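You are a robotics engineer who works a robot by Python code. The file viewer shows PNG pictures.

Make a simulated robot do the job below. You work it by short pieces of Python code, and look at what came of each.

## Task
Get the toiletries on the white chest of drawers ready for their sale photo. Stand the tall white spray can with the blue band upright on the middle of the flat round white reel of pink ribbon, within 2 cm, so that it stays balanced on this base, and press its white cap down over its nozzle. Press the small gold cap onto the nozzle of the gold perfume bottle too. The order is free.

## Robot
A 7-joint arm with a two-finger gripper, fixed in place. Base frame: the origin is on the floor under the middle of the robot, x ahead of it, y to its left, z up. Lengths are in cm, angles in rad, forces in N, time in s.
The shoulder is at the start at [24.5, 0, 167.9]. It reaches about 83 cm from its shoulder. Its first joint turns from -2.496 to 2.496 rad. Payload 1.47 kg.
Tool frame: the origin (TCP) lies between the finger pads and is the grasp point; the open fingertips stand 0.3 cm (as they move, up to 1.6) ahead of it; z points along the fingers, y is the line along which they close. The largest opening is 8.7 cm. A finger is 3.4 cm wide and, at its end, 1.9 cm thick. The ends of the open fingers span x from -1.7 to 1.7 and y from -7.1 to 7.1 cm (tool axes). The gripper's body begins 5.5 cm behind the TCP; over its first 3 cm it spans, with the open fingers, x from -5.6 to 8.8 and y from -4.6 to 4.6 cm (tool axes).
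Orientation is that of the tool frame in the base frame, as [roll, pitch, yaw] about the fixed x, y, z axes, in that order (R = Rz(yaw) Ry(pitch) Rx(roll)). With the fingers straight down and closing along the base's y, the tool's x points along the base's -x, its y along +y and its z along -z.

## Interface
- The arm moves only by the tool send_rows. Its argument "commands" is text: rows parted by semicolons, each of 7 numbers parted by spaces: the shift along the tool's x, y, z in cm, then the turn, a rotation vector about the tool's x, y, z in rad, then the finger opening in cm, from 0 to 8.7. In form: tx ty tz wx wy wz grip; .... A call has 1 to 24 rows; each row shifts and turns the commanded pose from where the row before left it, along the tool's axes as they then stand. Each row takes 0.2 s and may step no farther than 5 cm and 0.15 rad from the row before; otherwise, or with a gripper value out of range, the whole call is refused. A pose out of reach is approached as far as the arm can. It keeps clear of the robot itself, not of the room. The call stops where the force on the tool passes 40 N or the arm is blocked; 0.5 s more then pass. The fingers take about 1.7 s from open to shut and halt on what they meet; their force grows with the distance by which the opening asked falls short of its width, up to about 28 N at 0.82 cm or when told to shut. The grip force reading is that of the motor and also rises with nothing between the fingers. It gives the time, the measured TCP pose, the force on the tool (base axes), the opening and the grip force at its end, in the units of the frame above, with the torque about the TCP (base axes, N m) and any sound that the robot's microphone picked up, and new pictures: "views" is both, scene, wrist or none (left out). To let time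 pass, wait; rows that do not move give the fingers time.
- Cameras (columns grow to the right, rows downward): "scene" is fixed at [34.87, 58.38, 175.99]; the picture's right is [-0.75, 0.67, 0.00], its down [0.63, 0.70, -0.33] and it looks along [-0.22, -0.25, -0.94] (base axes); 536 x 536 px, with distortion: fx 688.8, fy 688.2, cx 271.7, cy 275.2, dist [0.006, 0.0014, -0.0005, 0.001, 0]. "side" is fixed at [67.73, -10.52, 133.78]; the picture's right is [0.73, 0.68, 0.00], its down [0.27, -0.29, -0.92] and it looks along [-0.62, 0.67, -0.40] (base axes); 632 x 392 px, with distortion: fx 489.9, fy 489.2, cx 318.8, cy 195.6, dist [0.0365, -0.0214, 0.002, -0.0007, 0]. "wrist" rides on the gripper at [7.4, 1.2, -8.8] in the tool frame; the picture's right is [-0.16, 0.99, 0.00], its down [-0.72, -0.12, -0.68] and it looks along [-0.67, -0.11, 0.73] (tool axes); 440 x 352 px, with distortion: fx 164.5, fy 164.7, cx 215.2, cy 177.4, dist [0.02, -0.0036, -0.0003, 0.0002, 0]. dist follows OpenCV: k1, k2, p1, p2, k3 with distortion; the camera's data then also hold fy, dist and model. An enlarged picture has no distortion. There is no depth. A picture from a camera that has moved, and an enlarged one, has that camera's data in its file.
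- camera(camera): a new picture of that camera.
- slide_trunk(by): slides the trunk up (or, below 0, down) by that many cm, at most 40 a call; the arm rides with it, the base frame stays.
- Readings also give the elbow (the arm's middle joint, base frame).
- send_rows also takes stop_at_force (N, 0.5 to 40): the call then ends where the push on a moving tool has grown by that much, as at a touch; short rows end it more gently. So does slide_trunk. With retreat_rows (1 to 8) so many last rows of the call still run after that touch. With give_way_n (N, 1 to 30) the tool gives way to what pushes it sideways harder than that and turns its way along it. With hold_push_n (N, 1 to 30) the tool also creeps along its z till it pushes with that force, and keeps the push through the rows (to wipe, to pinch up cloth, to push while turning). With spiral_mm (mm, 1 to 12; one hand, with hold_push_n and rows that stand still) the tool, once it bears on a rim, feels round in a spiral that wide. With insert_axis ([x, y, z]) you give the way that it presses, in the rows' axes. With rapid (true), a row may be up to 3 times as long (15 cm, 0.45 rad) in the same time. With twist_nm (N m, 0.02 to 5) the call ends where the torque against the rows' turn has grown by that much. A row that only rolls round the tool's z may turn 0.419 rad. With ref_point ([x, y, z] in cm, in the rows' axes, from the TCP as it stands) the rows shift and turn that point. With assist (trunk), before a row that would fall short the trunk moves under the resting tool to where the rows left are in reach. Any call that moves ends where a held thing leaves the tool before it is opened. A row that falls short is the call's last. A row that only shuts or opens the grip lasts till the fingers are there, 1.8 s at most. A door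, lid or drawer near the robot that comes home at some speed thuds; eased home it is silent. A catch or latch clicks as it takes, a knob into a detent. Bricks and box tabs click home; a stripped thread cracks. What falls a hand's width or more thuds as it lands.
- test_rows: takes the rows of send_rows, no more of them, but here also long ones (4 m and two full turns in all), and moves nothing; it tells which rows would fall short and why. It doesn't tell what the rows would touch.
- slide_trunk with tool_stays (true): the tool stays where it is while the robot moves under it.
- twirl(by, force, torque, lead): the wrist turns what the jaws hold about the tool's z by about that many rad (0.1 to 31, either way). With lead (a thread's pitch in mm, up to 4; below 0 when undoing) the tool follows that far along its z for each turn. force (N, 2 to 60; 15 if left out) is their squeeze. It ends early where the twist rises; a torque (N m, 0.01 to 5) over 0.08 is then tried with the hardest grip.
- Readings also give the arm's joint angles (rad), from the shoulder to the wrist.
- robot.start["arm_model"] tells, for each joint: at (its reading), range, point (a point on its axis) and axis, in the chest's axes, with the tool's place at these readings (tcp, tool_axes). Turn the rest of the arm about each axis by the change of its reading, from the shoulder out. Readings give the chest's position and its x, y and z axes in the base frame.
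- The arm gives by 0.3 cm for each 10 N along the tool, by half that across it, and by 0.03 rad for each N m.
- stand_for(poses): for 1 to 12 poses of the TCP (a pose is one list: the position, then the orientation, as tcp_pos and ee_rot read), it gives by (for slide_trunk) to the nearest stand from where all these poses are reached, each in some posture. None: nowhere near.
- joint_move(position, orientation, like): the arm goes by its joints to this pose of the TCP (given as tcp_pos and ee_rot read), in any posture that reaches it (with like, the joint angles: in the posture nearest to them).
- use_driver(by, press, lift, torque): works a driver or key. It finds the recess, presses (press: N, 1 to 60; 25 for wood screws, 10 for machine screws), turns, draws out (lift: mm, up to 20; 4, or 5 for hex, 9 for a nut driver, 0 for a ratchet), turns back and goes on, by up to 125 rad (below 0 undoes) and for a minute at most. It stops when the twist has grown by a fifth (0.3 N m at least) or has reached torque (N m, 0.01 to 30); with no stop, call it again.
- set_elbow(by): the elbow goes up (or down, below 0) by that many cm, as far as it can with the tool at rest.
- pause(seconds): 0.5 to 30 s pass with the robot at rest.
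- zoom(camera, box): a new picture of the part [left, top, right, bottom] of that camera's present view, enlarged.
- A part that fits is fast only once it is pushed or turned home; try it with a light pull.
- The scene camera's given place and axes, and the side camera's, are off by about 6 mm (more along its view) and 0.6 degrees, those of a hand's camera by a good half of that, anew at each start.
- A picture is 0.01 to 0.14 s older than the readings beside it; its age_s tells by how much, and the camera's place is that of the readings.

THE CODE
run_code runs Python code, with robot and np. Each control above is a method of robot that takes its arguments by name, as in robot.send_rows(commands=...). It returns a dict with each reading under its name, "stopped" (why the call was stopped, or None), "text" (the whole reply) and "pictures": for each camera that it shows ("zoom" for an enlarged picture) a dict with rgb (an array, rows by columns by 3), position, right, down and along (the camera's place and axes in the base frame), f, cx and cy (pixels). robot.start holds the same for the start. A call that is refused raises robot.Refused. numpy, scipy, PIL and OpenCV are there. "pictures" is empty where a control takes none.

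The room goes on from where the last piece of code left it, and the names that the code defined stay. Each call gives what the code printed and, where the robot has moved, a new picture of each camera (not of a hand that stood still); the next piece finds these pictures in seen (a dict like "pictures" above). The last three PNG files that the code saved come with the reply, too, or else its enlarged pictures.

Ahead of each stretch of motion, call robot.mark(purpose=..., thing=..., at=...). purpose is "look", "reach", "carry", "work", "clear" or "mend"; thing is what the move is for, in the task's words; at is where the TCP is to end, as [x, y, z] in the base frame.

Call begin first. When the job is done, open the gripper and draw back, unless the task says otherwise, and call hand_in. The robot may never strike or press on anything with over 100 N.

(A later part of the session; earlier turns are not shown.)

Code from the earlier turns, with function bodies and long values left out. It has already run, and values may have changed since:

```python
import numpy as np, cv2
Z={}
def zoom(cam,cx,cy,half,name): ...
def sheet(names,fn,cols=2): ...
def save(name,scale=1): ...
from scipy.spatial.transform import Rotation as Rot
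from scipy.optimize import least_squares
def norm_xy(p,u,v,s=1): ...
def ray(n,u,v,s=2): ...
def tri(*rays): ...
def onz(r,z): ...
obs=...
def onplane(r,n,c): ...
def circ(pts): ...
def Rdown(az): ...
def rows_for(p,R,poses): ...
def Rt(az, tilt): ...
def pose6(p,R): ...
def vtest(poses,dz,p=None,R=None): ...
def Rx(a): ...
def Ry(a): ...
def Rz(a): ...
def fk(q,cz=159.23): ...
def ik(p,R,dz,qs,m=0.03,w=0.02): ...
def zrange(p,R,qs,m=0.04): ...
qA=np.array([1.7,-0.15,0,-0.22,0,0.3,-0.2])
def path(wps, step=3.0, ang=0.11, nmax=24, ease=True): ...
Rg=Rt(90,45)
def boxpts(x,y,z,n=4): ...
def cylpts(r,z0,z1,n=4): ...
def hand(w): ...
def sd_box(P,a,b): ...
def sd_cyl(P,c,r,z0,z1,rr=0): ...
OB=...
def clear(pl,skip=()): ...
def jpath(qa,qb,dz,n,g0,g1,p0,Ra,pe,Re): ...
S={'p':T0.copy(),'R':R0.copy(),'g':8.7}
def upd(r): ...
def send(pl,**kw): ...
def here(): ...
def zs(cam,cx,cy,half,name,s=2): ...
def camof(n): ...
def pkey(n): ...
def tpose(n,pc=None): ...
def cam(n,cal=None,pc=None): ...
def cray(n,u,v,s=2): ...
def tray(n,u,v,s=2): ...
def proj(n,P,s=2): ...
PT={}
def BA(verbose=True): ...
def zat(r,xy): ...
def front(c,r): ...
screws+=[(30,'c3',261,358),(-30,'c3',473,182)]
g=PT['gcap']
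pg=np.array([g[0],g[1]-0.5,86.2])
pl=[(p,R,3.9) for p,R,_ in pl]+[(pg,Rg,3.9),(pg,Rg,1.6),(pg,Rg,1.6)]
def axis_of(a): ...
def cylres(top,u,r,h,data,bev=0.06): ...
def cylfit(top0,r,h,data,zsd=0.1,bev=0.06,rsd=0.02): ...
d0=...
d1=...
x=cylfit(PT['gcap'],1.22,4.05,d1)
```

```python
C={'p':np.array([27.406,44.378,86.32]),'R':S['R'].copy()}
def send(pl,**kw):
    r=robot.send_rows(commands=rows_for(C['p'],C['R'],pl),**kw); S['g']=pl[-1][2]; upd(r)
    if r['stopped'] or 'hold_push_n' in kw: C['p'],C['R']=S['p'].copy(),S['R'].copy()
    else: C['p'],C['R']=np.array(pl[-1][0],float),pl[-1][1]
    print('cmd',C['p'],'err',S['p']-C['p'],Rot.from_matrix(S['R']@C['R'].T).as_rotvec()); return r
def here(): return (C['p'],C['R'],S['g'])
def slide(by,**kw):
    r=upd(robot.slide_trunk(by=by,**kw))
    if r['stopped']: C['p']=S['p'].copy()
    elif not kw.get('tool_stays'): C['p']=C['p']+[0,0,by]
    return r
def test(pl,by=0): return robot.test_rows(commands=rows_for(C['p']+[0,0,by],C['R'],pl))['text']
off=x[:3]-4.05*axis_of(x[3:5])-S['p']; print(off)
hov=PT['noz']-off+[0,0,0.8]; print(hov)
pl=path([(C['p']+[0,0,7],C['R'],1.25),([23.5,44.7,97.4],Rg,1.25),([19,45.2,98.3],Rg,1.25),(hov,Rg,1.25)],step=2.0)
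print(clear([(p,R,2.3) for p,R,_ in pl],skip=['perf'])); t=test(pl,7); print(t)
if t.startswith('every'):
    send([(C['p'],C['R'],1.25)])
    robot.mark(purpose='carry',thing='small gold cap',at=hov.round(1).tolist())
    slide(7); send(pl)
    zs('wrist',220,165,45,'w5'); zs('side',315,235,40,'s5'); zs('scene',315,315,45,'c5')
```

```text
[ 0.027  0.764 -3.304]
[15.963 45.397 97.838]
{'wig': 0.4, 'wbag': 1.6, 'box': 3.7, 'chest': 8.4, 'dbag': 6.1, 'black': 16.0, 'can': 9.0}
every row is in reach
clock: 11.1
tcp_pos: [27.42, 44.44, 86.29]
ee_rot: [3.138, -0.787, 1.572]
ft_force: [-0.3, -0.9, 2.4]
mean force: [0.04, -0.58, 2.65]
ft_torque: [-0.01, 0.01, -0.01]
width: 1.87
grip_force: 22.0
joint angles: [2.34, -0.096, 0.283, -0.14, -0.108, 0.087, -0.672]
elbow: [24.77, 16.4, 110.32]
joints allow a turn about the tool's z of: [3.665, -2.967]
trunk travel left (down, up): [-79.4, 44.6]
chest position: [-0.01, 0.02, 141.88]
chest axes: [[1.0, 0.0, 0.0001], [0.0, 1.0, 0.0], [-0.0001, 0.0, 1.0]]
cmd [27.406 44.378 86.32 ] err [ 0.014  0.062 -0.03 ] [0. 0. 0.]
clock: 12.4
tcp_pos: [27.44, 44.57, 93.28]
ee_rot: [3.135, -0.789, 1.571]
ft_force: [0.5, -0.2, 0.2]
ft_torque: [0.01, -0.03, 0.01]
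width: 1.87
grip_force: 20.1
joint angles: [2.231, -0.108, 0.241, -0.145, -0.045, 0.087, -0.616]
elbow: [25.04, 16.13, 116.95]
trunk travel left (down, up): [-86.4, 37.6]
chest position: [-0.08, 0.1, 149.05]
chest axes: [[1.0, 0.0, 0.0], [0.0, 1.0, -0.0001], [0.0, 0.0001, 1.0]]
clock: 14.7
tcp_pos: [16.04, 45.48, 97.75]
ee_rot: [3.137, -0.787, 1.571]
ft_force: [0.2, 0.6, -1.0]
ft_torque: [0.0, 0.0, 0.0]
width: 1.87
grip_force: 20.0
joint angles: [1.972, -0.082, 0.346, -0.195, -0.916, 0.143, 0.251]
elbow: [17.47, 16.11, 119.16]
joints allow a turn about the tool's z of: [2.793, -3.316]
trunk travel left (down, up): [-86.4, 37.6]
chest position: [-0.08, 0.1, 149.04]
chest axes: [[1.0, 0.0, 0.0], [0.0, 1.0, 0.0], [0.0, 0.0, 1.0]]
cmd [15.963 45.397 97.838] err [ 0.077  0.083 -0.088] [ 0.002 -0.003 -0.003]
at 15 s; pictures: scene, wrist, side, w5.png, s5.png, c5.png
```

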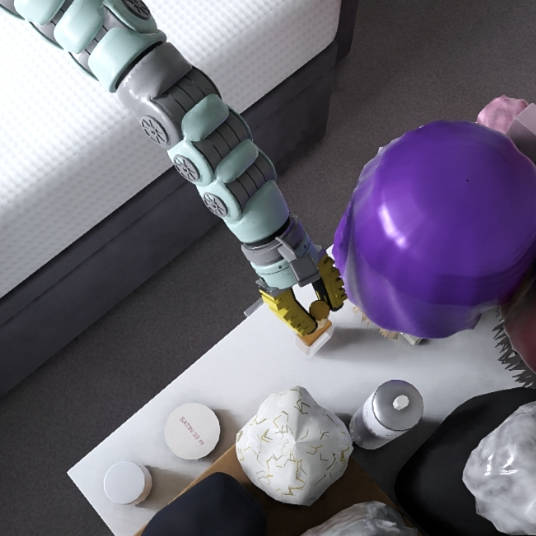

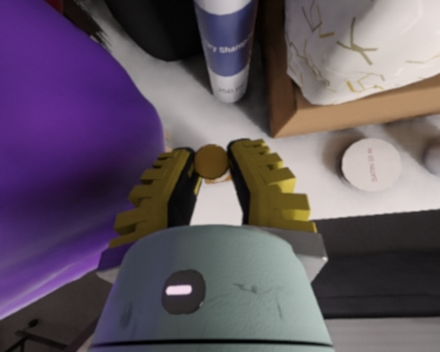

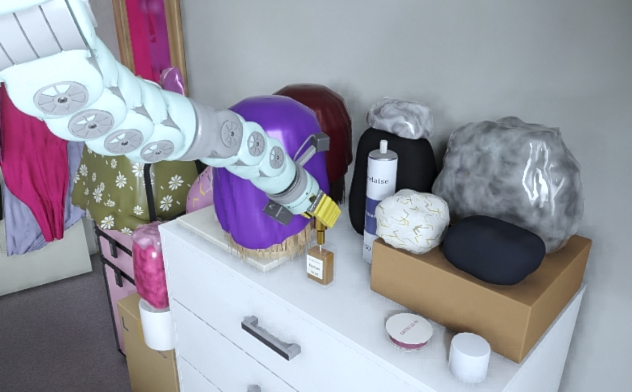

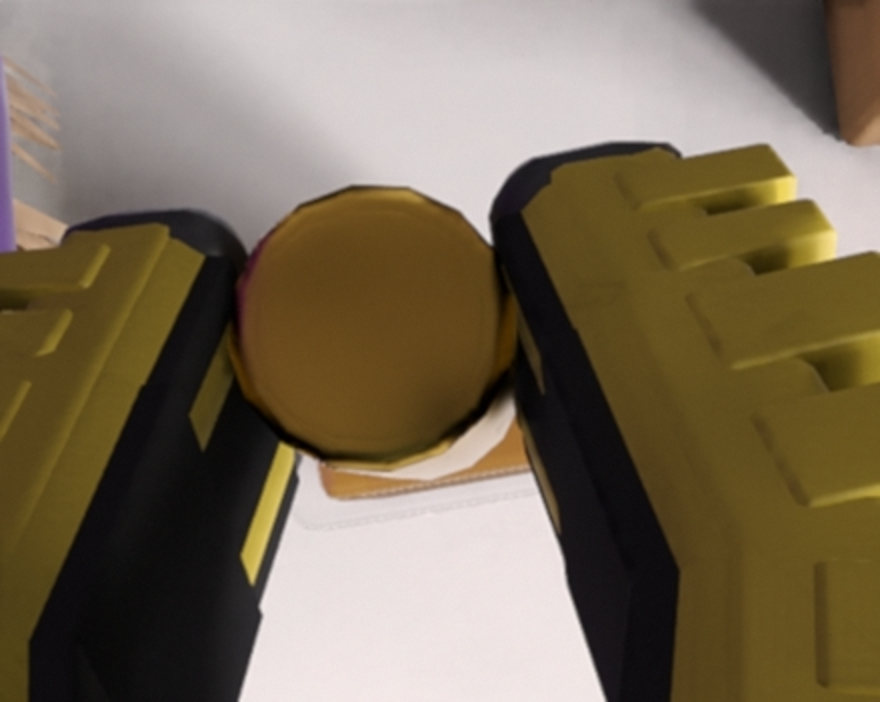

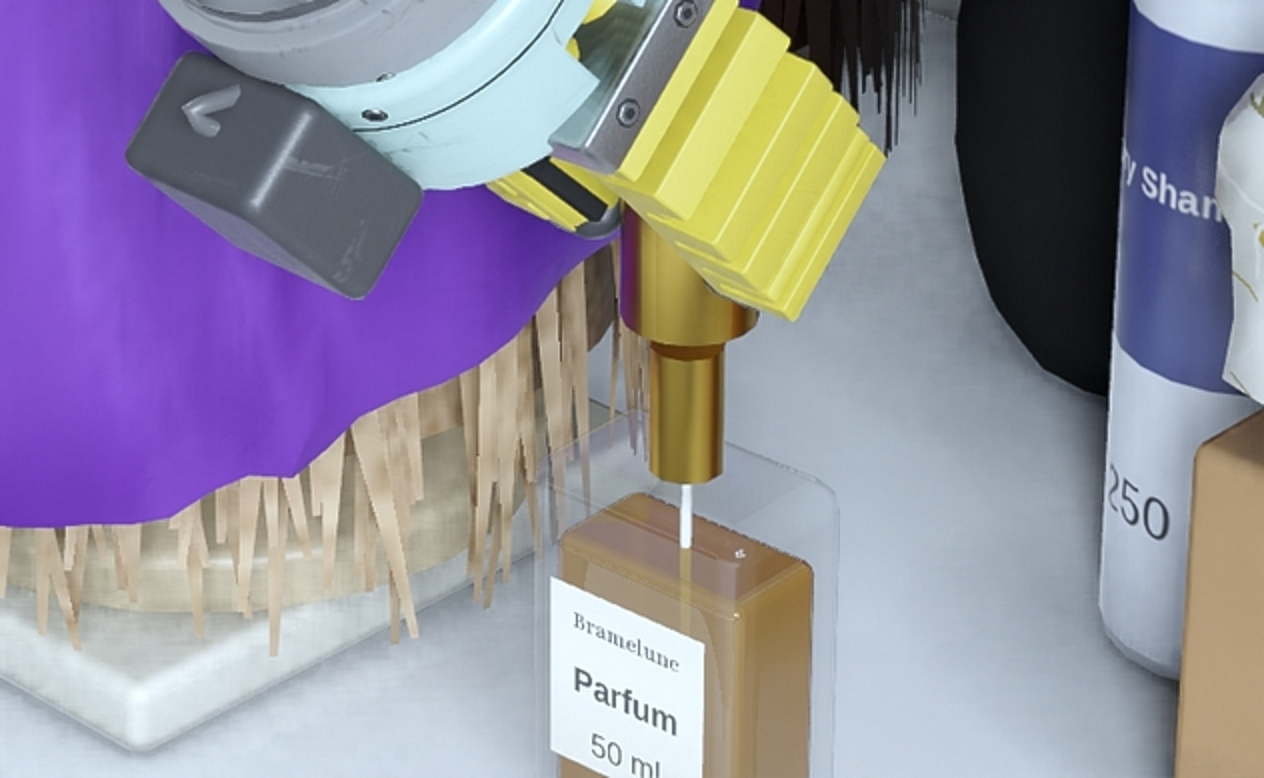

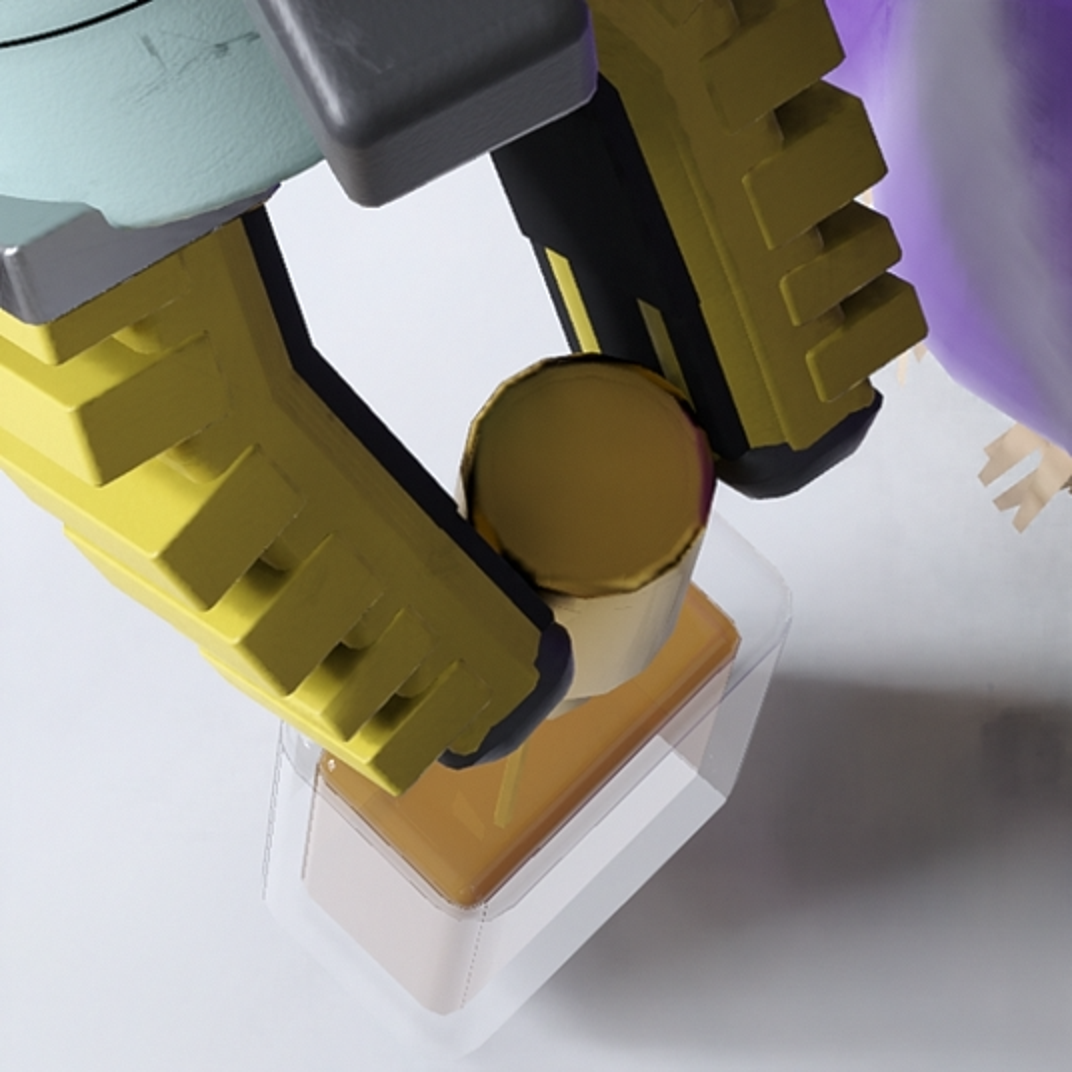

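```python
d2=[('c5','top',[(461,475),(588,351),(717,475),(585,599),(497,387),(686,398),(680,565),(505,560)]),('c5','bot',[(605,693),(645,668),(671,632)]),('c5','side',[(692,575)]),('s5','side',[(621,240),(621,315)]),('s5','bot',[(690,345),(650,340),(735,337),(757,318)])]
x=cylfit(np.array([16,46.2,98.5]),1.23,4.05,d2)
dn=[('c_perf','top',[(811,215),(826,184),(856,171),(887,177),(908,200),(913,229),(899,256),(868,270),(838,265),(816,243)]),('s5','side',[(650,360),(650,465),(724,360),(723,465)]),('s_perf','top',[(482,51),(482,79)])]
xn=cylfit(PT['noz'],0.7,2.45,dn,bev=0)
d3=[('w5','top',[(228,340),(380,184),(517,320),(375,470),(275,226),(480,235),(270,435)]),('w5','bot',[(432,480),(475,465),(503,440)])]
x3=cylfit(np.array([16,46.2,98.5]),1.23,4.05,d3)
```

```text
top [15.964 46.232 98.36 ] tilt deg [-0.188  0.142] r 1.237 bottom [15.978 46.222 94.31 ] rms 0.015
top [15.99  46.173 93.731] tilt deg [-0.568  0.278] r 0.694 bottom [16.014 46.161 91.281] rms 0.016
top [15.885 46.444 98.542] tilt deg [-0.606  0.841] r 1.243 bottom [15.927 46.384 94.492] rms 0.012
at 15 s; pictures: none, as the robot has not moved
```

```python
p0=C['p']+[0.0,-0.06,0]
dzs=np.cumsum([0.2]*10+[0.11]*14)
pl=[(p0-[0,0,d],Rg,1.25) for d in dzs]
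print(test(pl))
robot.mark(purpose='work',thing='small gold cap',at=[16.0,45.4,94.6])
r=send(pl,stop_at_force=14)
zs('wrist',220,165,45,'w6'); zs('side',315,235,40,'s6'); zs('scene',315,315,45,'c6')
```

```text
every row is in reach
clock: 20.0
tcp_pos: [16.01, 45.74, 94.71]
ee_rot: [-3.14, -0.794, 1.567]
ft_force: [1.9, -1.8, 12.5]
ft_torque: [0.06, -0.04, -0.01]
width: 2.13
grip_force: 23.1
joint angles: [1.742, -0.14, 0.211, -0.138, -1.016, 0.108, 0.721]
elbow: [18.67, 17.14, 117.85]
joints allow a turn about the tool's z of: [2.269, -6.109]
trunk travel left (down, up): [-86.4, 37.6]
chest position: [-0.05, 0.13, 149.05]
chest axes: [[1.0, 0.0, 0.0008], [0.0, 1.0, 0.0008], [-0.0008, -0.0008, 1.0]]
heard: snap
cmd [15.963 45.337 94.298] err [0.047 0.403 0.412] [ 0.009  0.001 -0.003]
at 20 s; pictures: scene, wrist, side, w6.png, s6.png, c6.png
```

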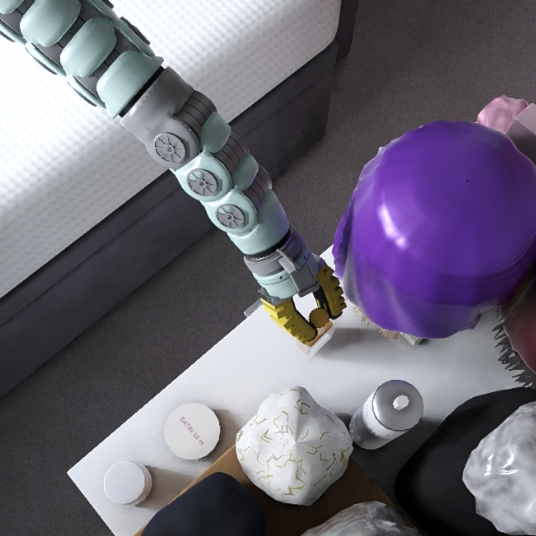

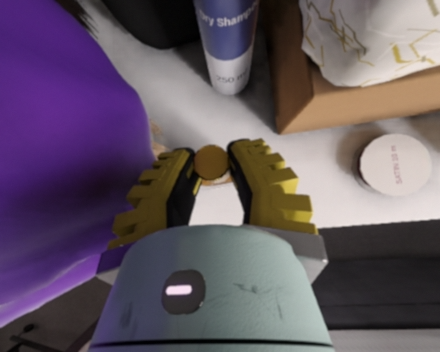

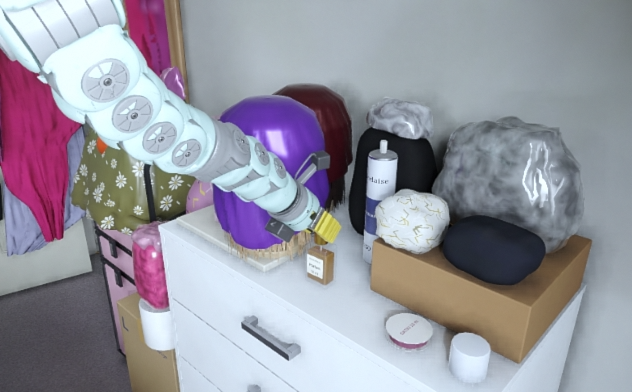

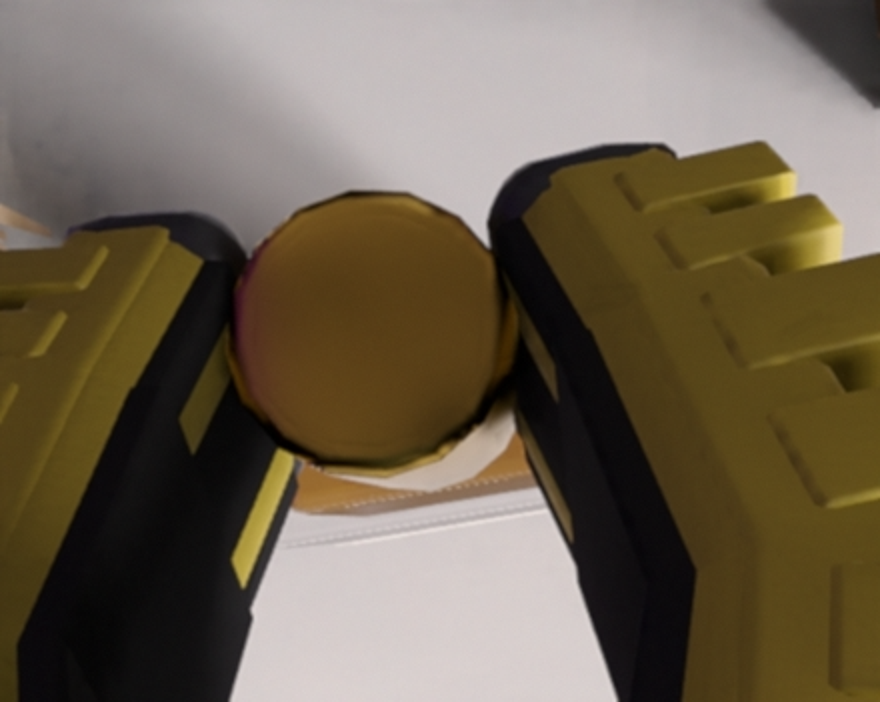

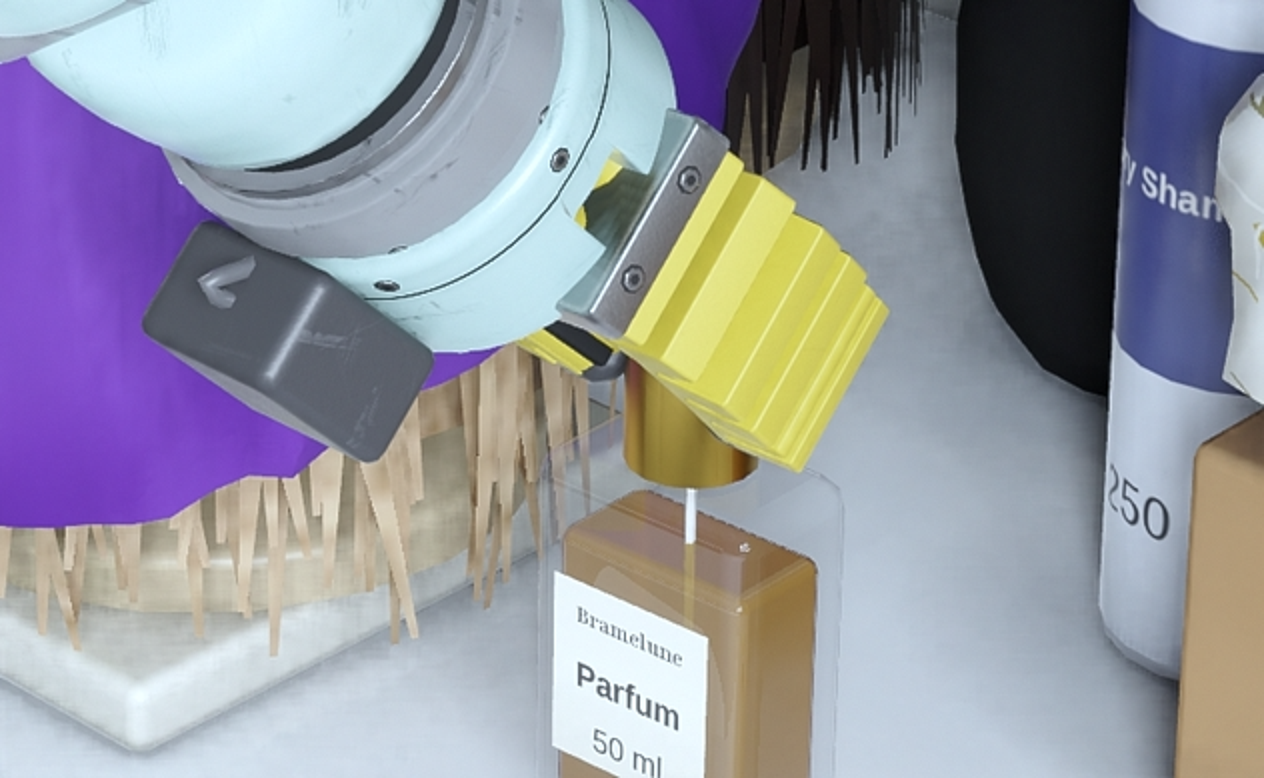

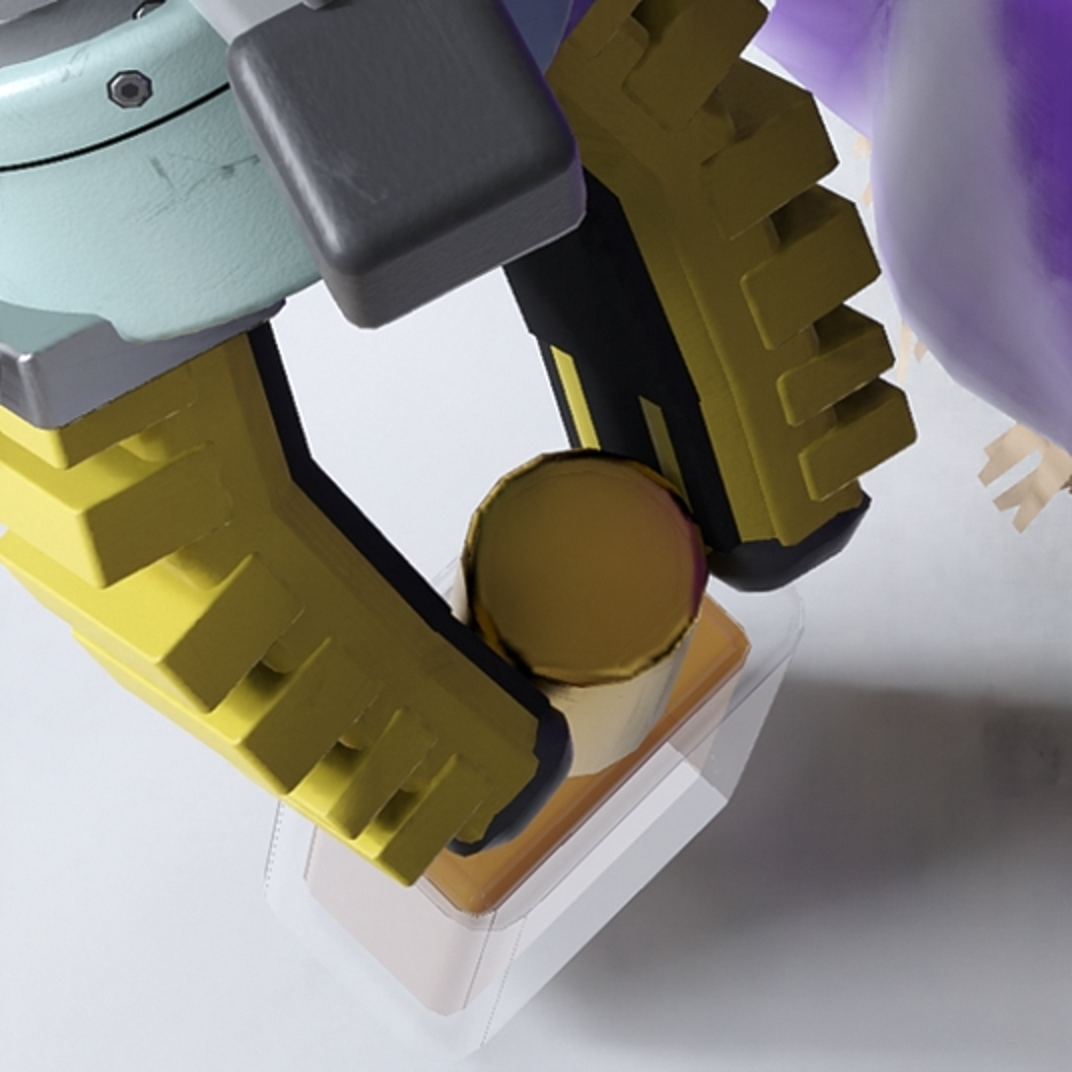

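```python
p0=C['p'].copy()
robot.mark(purpose='work',thing='small gold cap',at=[16.0,45.4,95.1])
r=send([(p0+[0,0,d],Rg,1.25) for d in [0.25,0.55,0.8,0.8,0.8,0.8]])
zs('side',315,250,40,'s7'); zs('scene',315,315,45,'c7')
```

```text
clock: 21.3
tcp_pos: [15.94, 45.5, 94.87]
ee_rot: [-3.138, -0.784, 1.565]
ft_force: [0.0, -0.6, -1.5]
mean force: [-0.09, 0.04, -1.87]
ft_torque: [-0.02, -0.02, -0.01]
width: 1.89
grip_force: 18.1
joint angles: [1.813, -0.129, 0.246, -0.147, -0.988, 0.115, 0.607]
elbow: [18.56, 16.83, 118.07]
joints allow a turn about the tool's z of: [2.443, -6.109]
trunk travel left (down, up): [-86.4, 37.6]
chest position: [-0.08, 0.09, 149.04]
chest axes: [[1.0, 0.0, -0.0001], [0.0, 1.0, -0.0002], [0.0001, 0.0002, 1.0]]
cmd [15.963 45.337 95.098] err [-0.023  0.163 -0.228] [-0.001  0.003 -0.003]
at 21 s; pictures: scene, wrist, side, s7.png, c7.png
```

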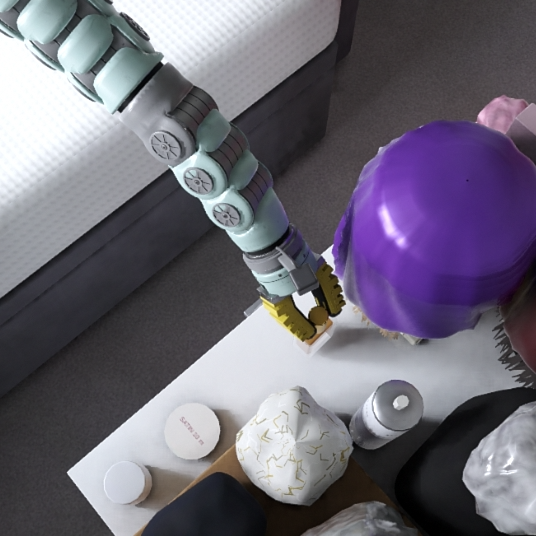

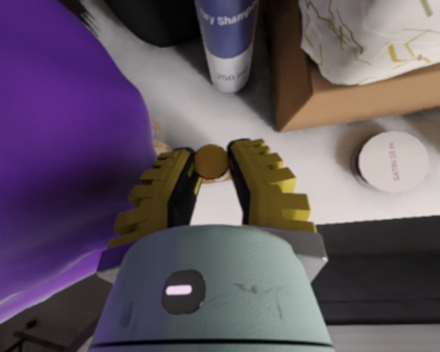

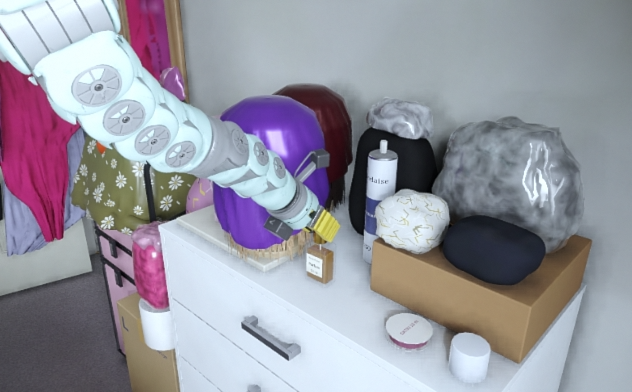

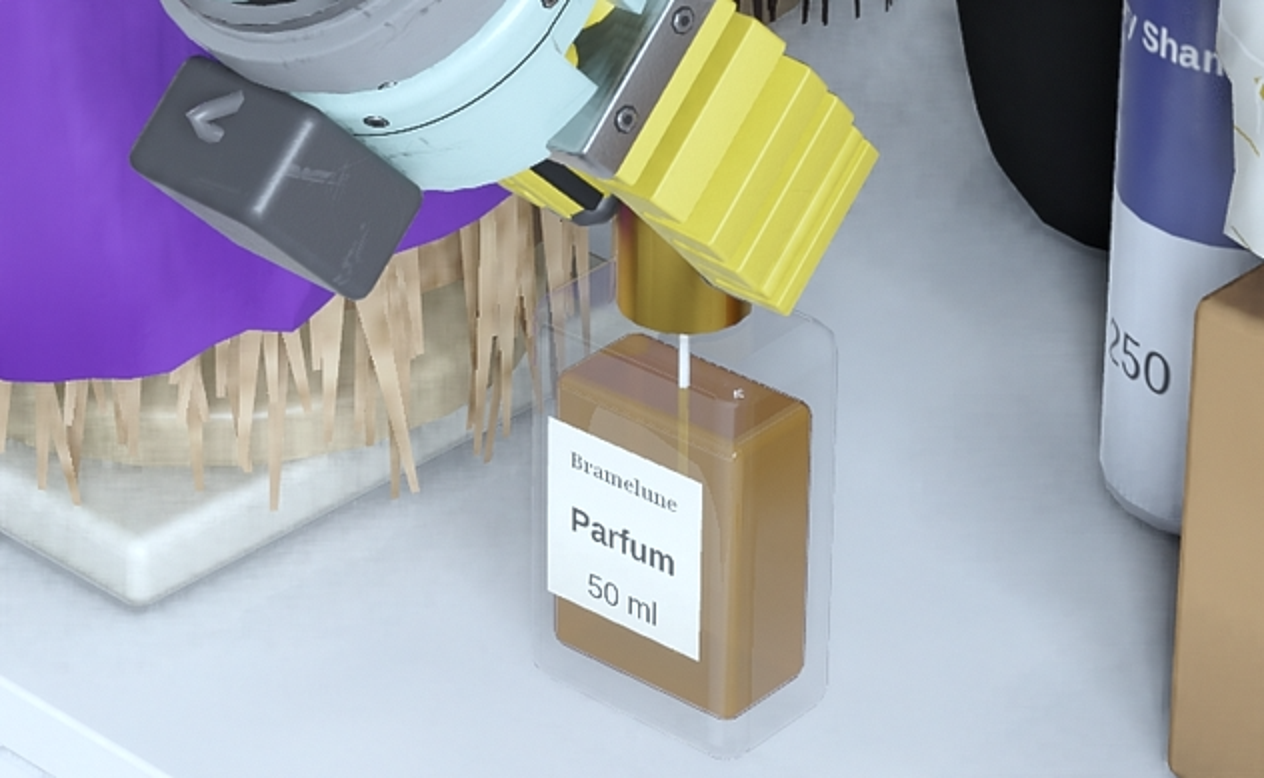

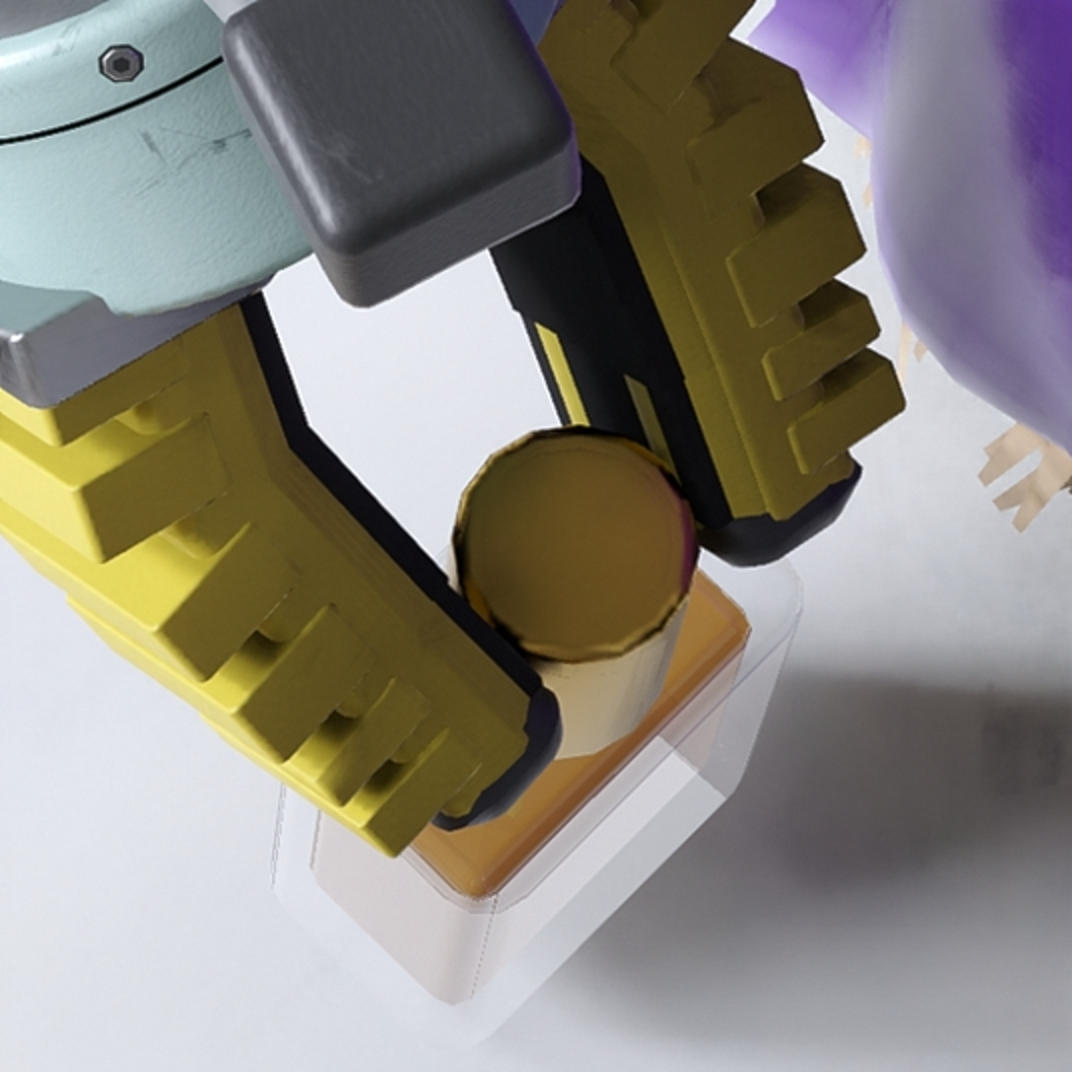

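```python
zs('wrist',335,75,75,'w7bag'); zs('wrist',150,110,110,'w7wig'); zs('side',412,220,40,'s7bag')
```

```text
at 21 s; pictures: w7bag.png, w7wig.png, s7bag.png
```

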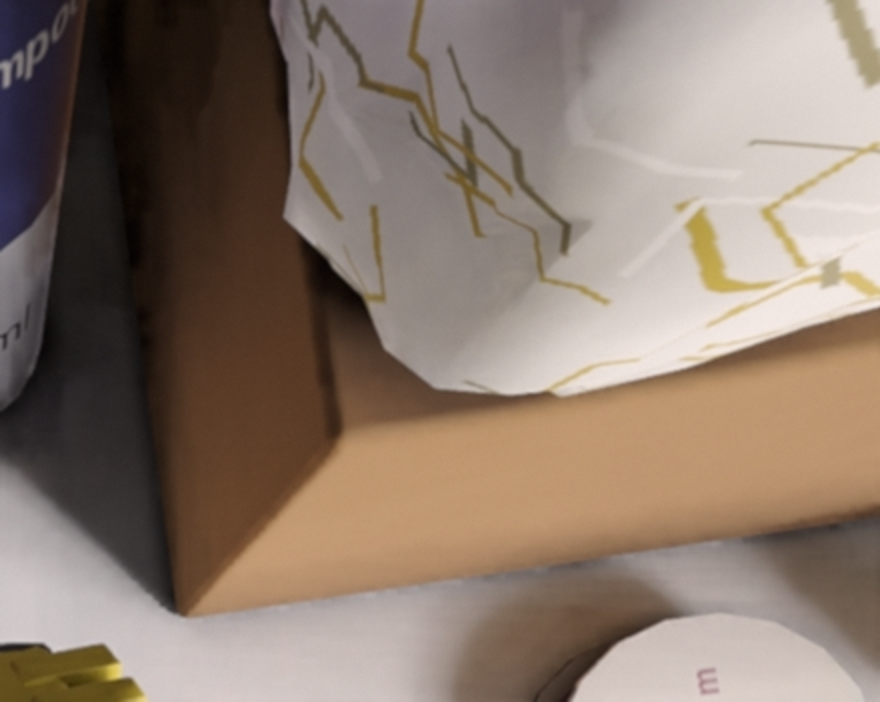

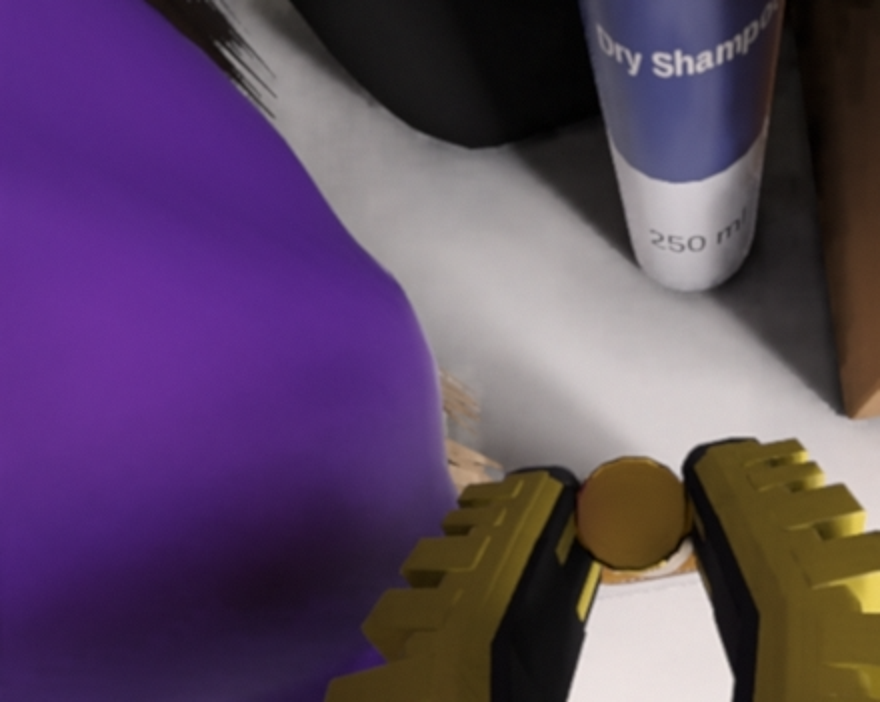

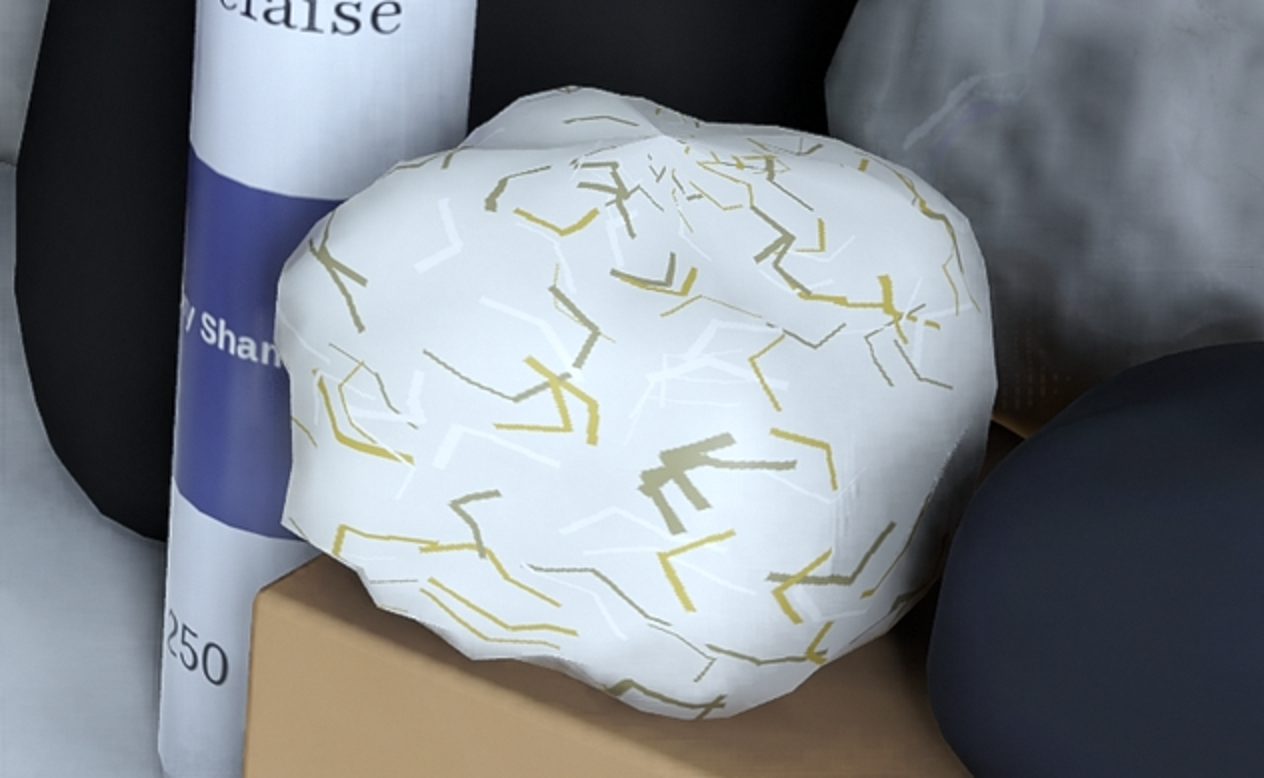

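```python
def carve(G,sil):
    ok=np.ones(len(G),bool)
    for n,s,poly in sil:
        h,w=Z[n]['rgb'].shape[:2]; m=np.zeros((h*s,w*s),np.uint8); cv2.fillPoly(m,[np.array(poly,np.int32)],1)
        o,M=cam(n); uv=np.round(proj(n,G,s)).astype(int); ins=(uv[:,0]>=0)&(uv[:,0]<w*s)&(uv[:,1]>=0)&(uv[:,1]<h*s)&((G-o)@M[:,2]>0.5)
        ok[ins]&=m[uv[ins,1],uv[ins,0]]>0
    return G[ok]
G=np.stack(np.meshgrid(np.arange(20,37,.25),np.arange(47,64,.25),np.arange(92.5,105,.25)),-1).reshape(-1,3)
bag=carve(G,[('s7bag',2,[(277,280),(330,210),(400,163),(462,145),(525,97),(575,85),(640,97),(700,120),(830,135),(915,170),(968,220),(997,380),(985,480),(930,595),(830,665),(740,712),(670,718),(550,675),(470,660),(378,607),(282,522),(290,400)]),
('c_bag',1,[(56,232),(100,182),(132,155),(142,122),(182,85),(278,56),(305,65),(362,130),(415,158),(458,220),(476,278),(458,310),(438,375),(322,483),(290,482),(205,470),(110,400),(65,320)]),
('w7bag',2,[(268,0),(288,70),(290,170),(283,215),(360,295),(383,350),(435,390),(560,397),(700,365),(880,307),(880,0)]),
('w2can',2,[(880,205),(750,240),(715,280),(695,340),(685,410),(705,500),(735,570),(735,640),(785,702),(880,702)]),
('w0',2,[(348,380),(358,350),(432,315),(520,310),(575,322),(600,350),(700,400),(600,600),(385,550),(352,500)])])
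for xm in [23,24,24.5,25,26,40]:
    b=bag[bag[:,0]<=xm]; print(xm,len(b),b[:,2].max() if len(b) else None, b[b[:,2].argmax()] if len(b) else None)
print(bag.min(0),bag.max(0))
G=np.stack(np.meshgrid(np.arange(0,16,.25),np.arange(36,62,.4),np.arange(88,116,.4)),-1).reshape(-1,3)
wig=carve(G,[('w7wig',2,[(0,0),(143,0),(270,125),(345,235),(400,285),(435,360),(455,490),(480,600),(460,702),(0,702)]),
('c_wig',1,[(64,318),(100,215),(135,125),(180,75),(250,28),(310,15),(400,20),(480,65),(536,125),(536,340),(490,420),(450,450),(400,490),(300,520),(180,495),(100,425),(88,385),(68,365)]),
('s_wig',2,[(393,270),(420,160),(500,102),(590,88),(680,102),(760,160),(790,260),(803,430),(785,490),(720,555),(630,615),(510,630),(425,565),(395,470)])])
for z in [92,96,100,104,108,112]:
    b=wig[np.abs(wig[:,2]-z)<1]; print(z,b[b[:,0].argmax()])
```

```text
23 617 104.75 [ 20.    47.25 104.75]
24 3362 104.75 [ 20.    47.25 104.75]
24.5 5558 104.75 [ 20.    47.25 104.75]
25 8226 104.75 [ 20.    47.25 104.75]
26 14312 104.75 [ 20.    47.25 104.75]
40 61377 104.75 [ 20.    47.25 104.75]
[20.   47.25 92.5 ] [ 36.75  63.75 104.75]
92 [13.  38.8 92.8]
96 [15.75 36.   95.2 ]
100 [15.75 36.   99.2 ]
104 [ 15.75  36.   103.2 ]
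108 [ 15.75  36.   107.2 ]
112 [ 15.75  36.   111.2 ]
at 21 s; pictures: none, as the robot has not moved
```

```python
def inview(G,n,s):
    h,w=Z[n]['rgb'].shape[:2]; uv=proj(n,G,s); return (uv[:,0]>=1)&(uv[:,0]<w*s-1)&(uv[:,1]>=1)&(uv[:,1]<h*s-1)
bag=bag[inview(bag,'s7bag',2)&inview(bag,'c_bag',1)]; wig=wig[inview(wig,'c_wig',1)]
for xm in [23,24,24.5,25,26,40]:
    b=bag[bag[:,0]<=xm]; print(xm,len(b), b[b[:,2].argmax()] if len(b) else None)
print(bag.min(0),bag.max(0))
for z in [92,96,100,104,108,112]:
    b=wig[np.abs(wig[:,2]-z)<1]; print(z,b[b[:,0].argmax()])
from scipy.spatial import cKDTree
tb,tw=cKDTree(bag),cKDTree(wig)
OB['wbag']=lambda P:tb.query(P)[0]; OB['wig']=lambda P:tw.query(P)[0]
OB['box']=lambda P:sd_box(P,[24.1,50.8,80],[51.3,75,92.8]); OB['chest']=lambda P:sd_box(P,[-25,37.8,0],[51.4,80,83.05])
OB['perf']=lambda P:np.minimum(sd_box(P,[13.2,44.3,80],[18.9,48.1,91.4]),sd_cyl(P,[16,46.2],1.3,80,95.4)); OB['can']=lambda P:sd_cyl(P,[18.46,59.87],2.62,80,105.4)
OB['black']=lambda P:sd_box(P,[10,68.8,80],[19,75,110])-4.5; OB['dbag']=lambda P:sd_box(P,[38,54.4,96],[46,58,97])-3.8
def hand(w):
    o=w/2+2.75
    return np.vstack([boxpts((-1.7,1.7),(w/2,o),(-3,1.3)),boxpts((-1.7,1.7),(-o,-w/2),(-3,1.3)),boxpts((-1.7,1.7),(-4.6,4.6),(-8,-4)),cylpts(4.0,-13,-5.5,4),cylpts(4.6,-20,-13,4),boxpts((-5.6,0),(-1.6,1.6),(-10.5,-6)),boxpts((5.5,10),(-.6,3.2),(-12,-7.5))])
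Rs=Rt(90,90); pc=np.array([18.46,59.87,103.0])
for nm,p,R in [('up',[16.5,45.4,99],Rt(90,48)),('mid',[18,48.5,103],Rt(90,68)),('pre',[18.46,54,103.6],Rt(90,86)),('g',pc,Rs),('reel',[35.95,44.96,104.5],Rs),('reel80',[35.95,44.96,104.5],Rt(76,90))]: print(nm,*zrange(np.array(p),R,qA))
```

```text
23 361 [23.   56.25 99.  ]
24 3101 [ 24.    53.75 100.  ]
24.5 5261 [ 24.5  57.  100.5]
25 7774 [ 25.    52.25 100.75]
26 13504 [ 26.    50.75 101.5 ]
40 58843 [ 28.75  50.75 103.75]
[22.5  49.75 92.5 ] [ 34.5   61.5  103.75]
92 [11.  46.4 92.8]
96 [12.  46.8 96.8]
100 [ 13.25  47.6  100.8 ]
104 [ 14.25  48.   104.4 ]
108 [ 15.   48.  108.4]
112 [ 15.5  46.4 111.6]
up (-3.1, 0.0, [1.31, -0.24, 0.01, 0.03, -2.35, 0.1, 2.54]) (-17.1, 0.1, [2.21, 0.04, 0.61, -0.29, -0.94, 0.17, -0.47])
mid (-4.4, 0.0, [1.51, -0.23, 0.07, 0.03, 0.29, -0.22, -0.27]) (-18.0, 0.1, [2.29, 0.06, 0.59, -0.29, 0.04, 0.1, -1.42])
pre (-13.1, 0.0, [1.4, -0.27, 0.01, 0.05, 0.24, -0.3, -0.15]) (-29.9, 0.1, [2.21, -0.02, 0.61, -0.29, 0.42, 0.08, -1.66])
g (-21.0, 0.0, [1.42, -0.33, 0.01, 0.05, 0.22, -0.27, -0.16]) (-37.6, 0.1, [0.93, -0.19, -0.39, -0.29, 2.82, -0.14, -2.22])
reel (-8.5, 0.0, [2.0, -0.21, -0.02, 0.05, -0.49, -0.4, 0.22]) (-21.8, 0.1, [0.8, 0.17, -0.61, -0.29, 1.95, -0.22, -0.38])
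reel80 (-7.8, 0.0, [1.82, -0.2, -0.0, 0.05, -0.01, -0.4, 0.0]) (-19.0, 0.1, [0.5, 0.18, -0.55, -0.29, 2.42, -0.34, -0.73])
at 21 s; pictures: none, as the robot has not moved
```

```python
OB['wig']=lambda P:sd_cyl(P,[0.06,48.8],11.0,70,114.5,7)
p0=C['p'].copy(); pd=p0-[0,0,0.4]
rel=[(p0-[0,0,0.22],Rg,1.25),(pd,Rg,1.25),(pd,Rg,1.25),(pd,Rg,3.4)]
pre=np.array([18.46,52.0,103.8])
pl=path([(pd,Rg,3.4),([16.1,45.2,98.3],Rt(90,48),3.4),([17.8,47.6,102.4],Rt(90,68),5.0),(pre,Rs,6.6)],step=2.0,ang=0.09)
print(clear(pl)); t=test(rel+pl); print(t)
if t.startswith('every'):
    robot.mark(purpose='clear',thing='small gold cap',at=pd.round(1).tolist()); send(rel)
    robot.mark(purpose='reach',thing='tall white spray can',at=pc.round(1).tolist()); send(pl)
    zs('side',340,220,80,'s8'); zs('scene',350,370,90,'c8'); zs('wrist',220,130,90,'w8')
```

```text
{'wig': 0.5, 'wbag': 1.4, 'box': 5.8, 'chest': 10.3, 'dbag': 10.7, 'black': 11.0, 'perf': 0.4, 'can': 4.7}
would fall short: row 15, 16 (row 15: the arm can't take that pose from this posture; short by 0.6 cm and 0.052 rad; the last pose is in reach with the trunk moved by -5.0 cm; with assist the robot looks for a place from which the rows are in reach)
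at 21 s; pictures: scene, wrist, side
```

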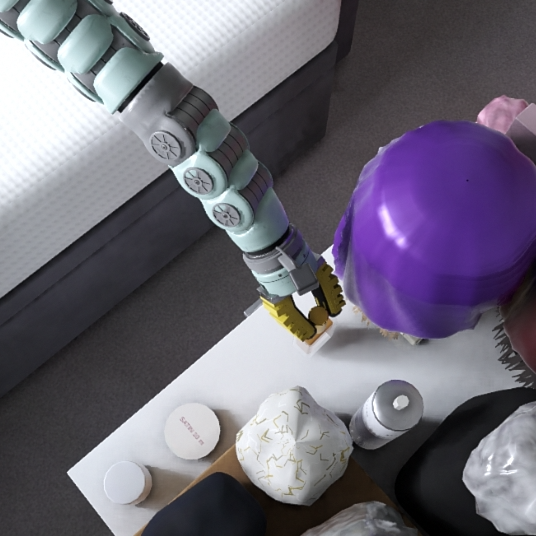

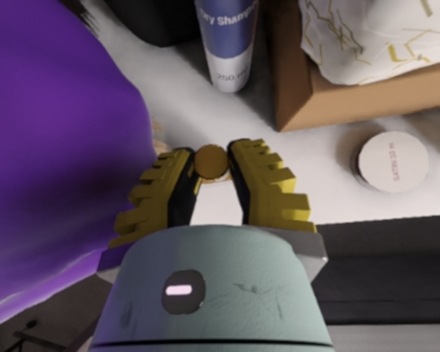

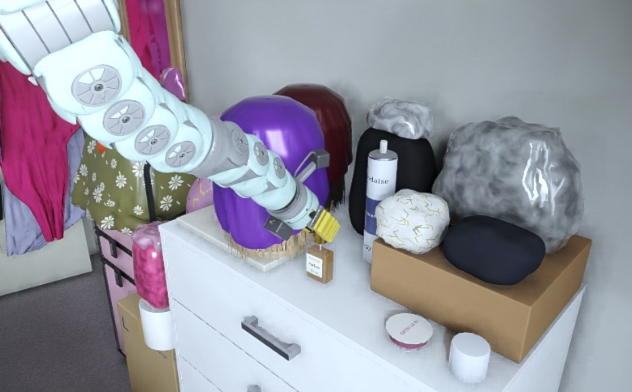

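```python
pre=np.array([18.46,52.3,105.8]); print(zrange(pre,Rs,qA))
pl=path([(pd,Rg,3.4),([16.1,45.2,98.5],Rt(90,48),3.4),([17.8,47.6,103.5],Rt(90,68),5.0),(pre,Rs,6.6)],step=2.0,ang=0.09)
print(clear(pl),clear(pl[4:])); t=test(rel+pl); print(t)
if t.startswith('every'):
    robot.mark(purpose='clear',thing='small gold cap',at=pd.round(1).tolist()); send(rel)
    robot.mark(purpose='reach',thing='tall white spray can',at=pc.round(1).tolist()); send(pl)
    zs('side',340,220,80,'s8'); zs('scene',350,370,90,'c8'); zs('wrist',220,130,90,'w8')
```

```text
[(-10.9, 0.0, [1.39, -0.25, 0.01, 0.05, 0.23, -0.35, -0.13]), (-26.6, 0.1, [2.26, 0.02, 0.61, -0.29, -2.22, -0.12, 0.92])]
{'wig': 0.5, 'wbag': 2.6, 'box': 5.8, 'chest': 10.2, 'dbag': 11.5, 'black': 10.7, 'perf': 0.4, 'can': 4.5} {'wig': 1.0, 'wbag': 2.6, 'box': 8.2, 'chest': 16.0, 'dbag': 11.5, 'black': 10.7, 'perf': 3.7, 'can': 4.5}
every row is in reach
clock: 22.6
tcp_pos: [16.02, 45.42, 94.59]
ee_rot: [-3.14, -0.784, 1.567]
ft_force: [0.2, 0.6, -0.4]
mean force: [0.67, -0.16, 0.86]
ft_torque: [0.02, -0.01, 0.02]
width: 3.6
grip_force: 4.8
joint angles: [1.768, -0.136, 0.223, -0.14, -1.002, 0.112, 0.675]
elbow: [18.78, 17.1, 117.77]
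joints allow a turn about the tool's z of: [2.269, -6.109]
trunk travel left (down, up): [-86.4, 37.6]
chest position: [-0.08, 0.1, 149.04]
chest axes: [[1.0, 0.0, 0.0], [0.0, 1.0, 0.0], [0.0, 0.0, 1.0]]
cmd [15.963 45.337 94.698] err [ 0.057  0.083 -0.108] [-0.001  0.001 -0.003]
clock: 26.0
tcp_pos: [18.4, 52.13, 105.82]
ee_rot: [-3.096, -1.559, 1.524]
ft_force: [-0.3, -0.4, -1.0]
ft_torque: [-0.04, 0.03, 0.01]
width: 6.78
grip_force: 2.5
joint angles: [1.499, -0.25, 0.056, 0.052, 0.176, -0.346, -0.173]
elbow: [20.6, 21.02, 118.61]
joints allow a turn about the tool's z of: [3.142, -2.793]
trunk travel left (down, up): [-86.4, 37.6]
chest position: [0.03, 0.07, 148.83]
chest axes: [[1.0, 0.0, 0.0], [0.0, 1.0, 0.0], [0.0, 0.0, 1.0]]
cmd [ 18.46  52.3  105.8 ] err [-0.06 -0.17  0.02] [-0.012  0.001 -0.001]
at 26 s; pictures: scene, wrist, side, s8.png, c8.png, w8.png
```

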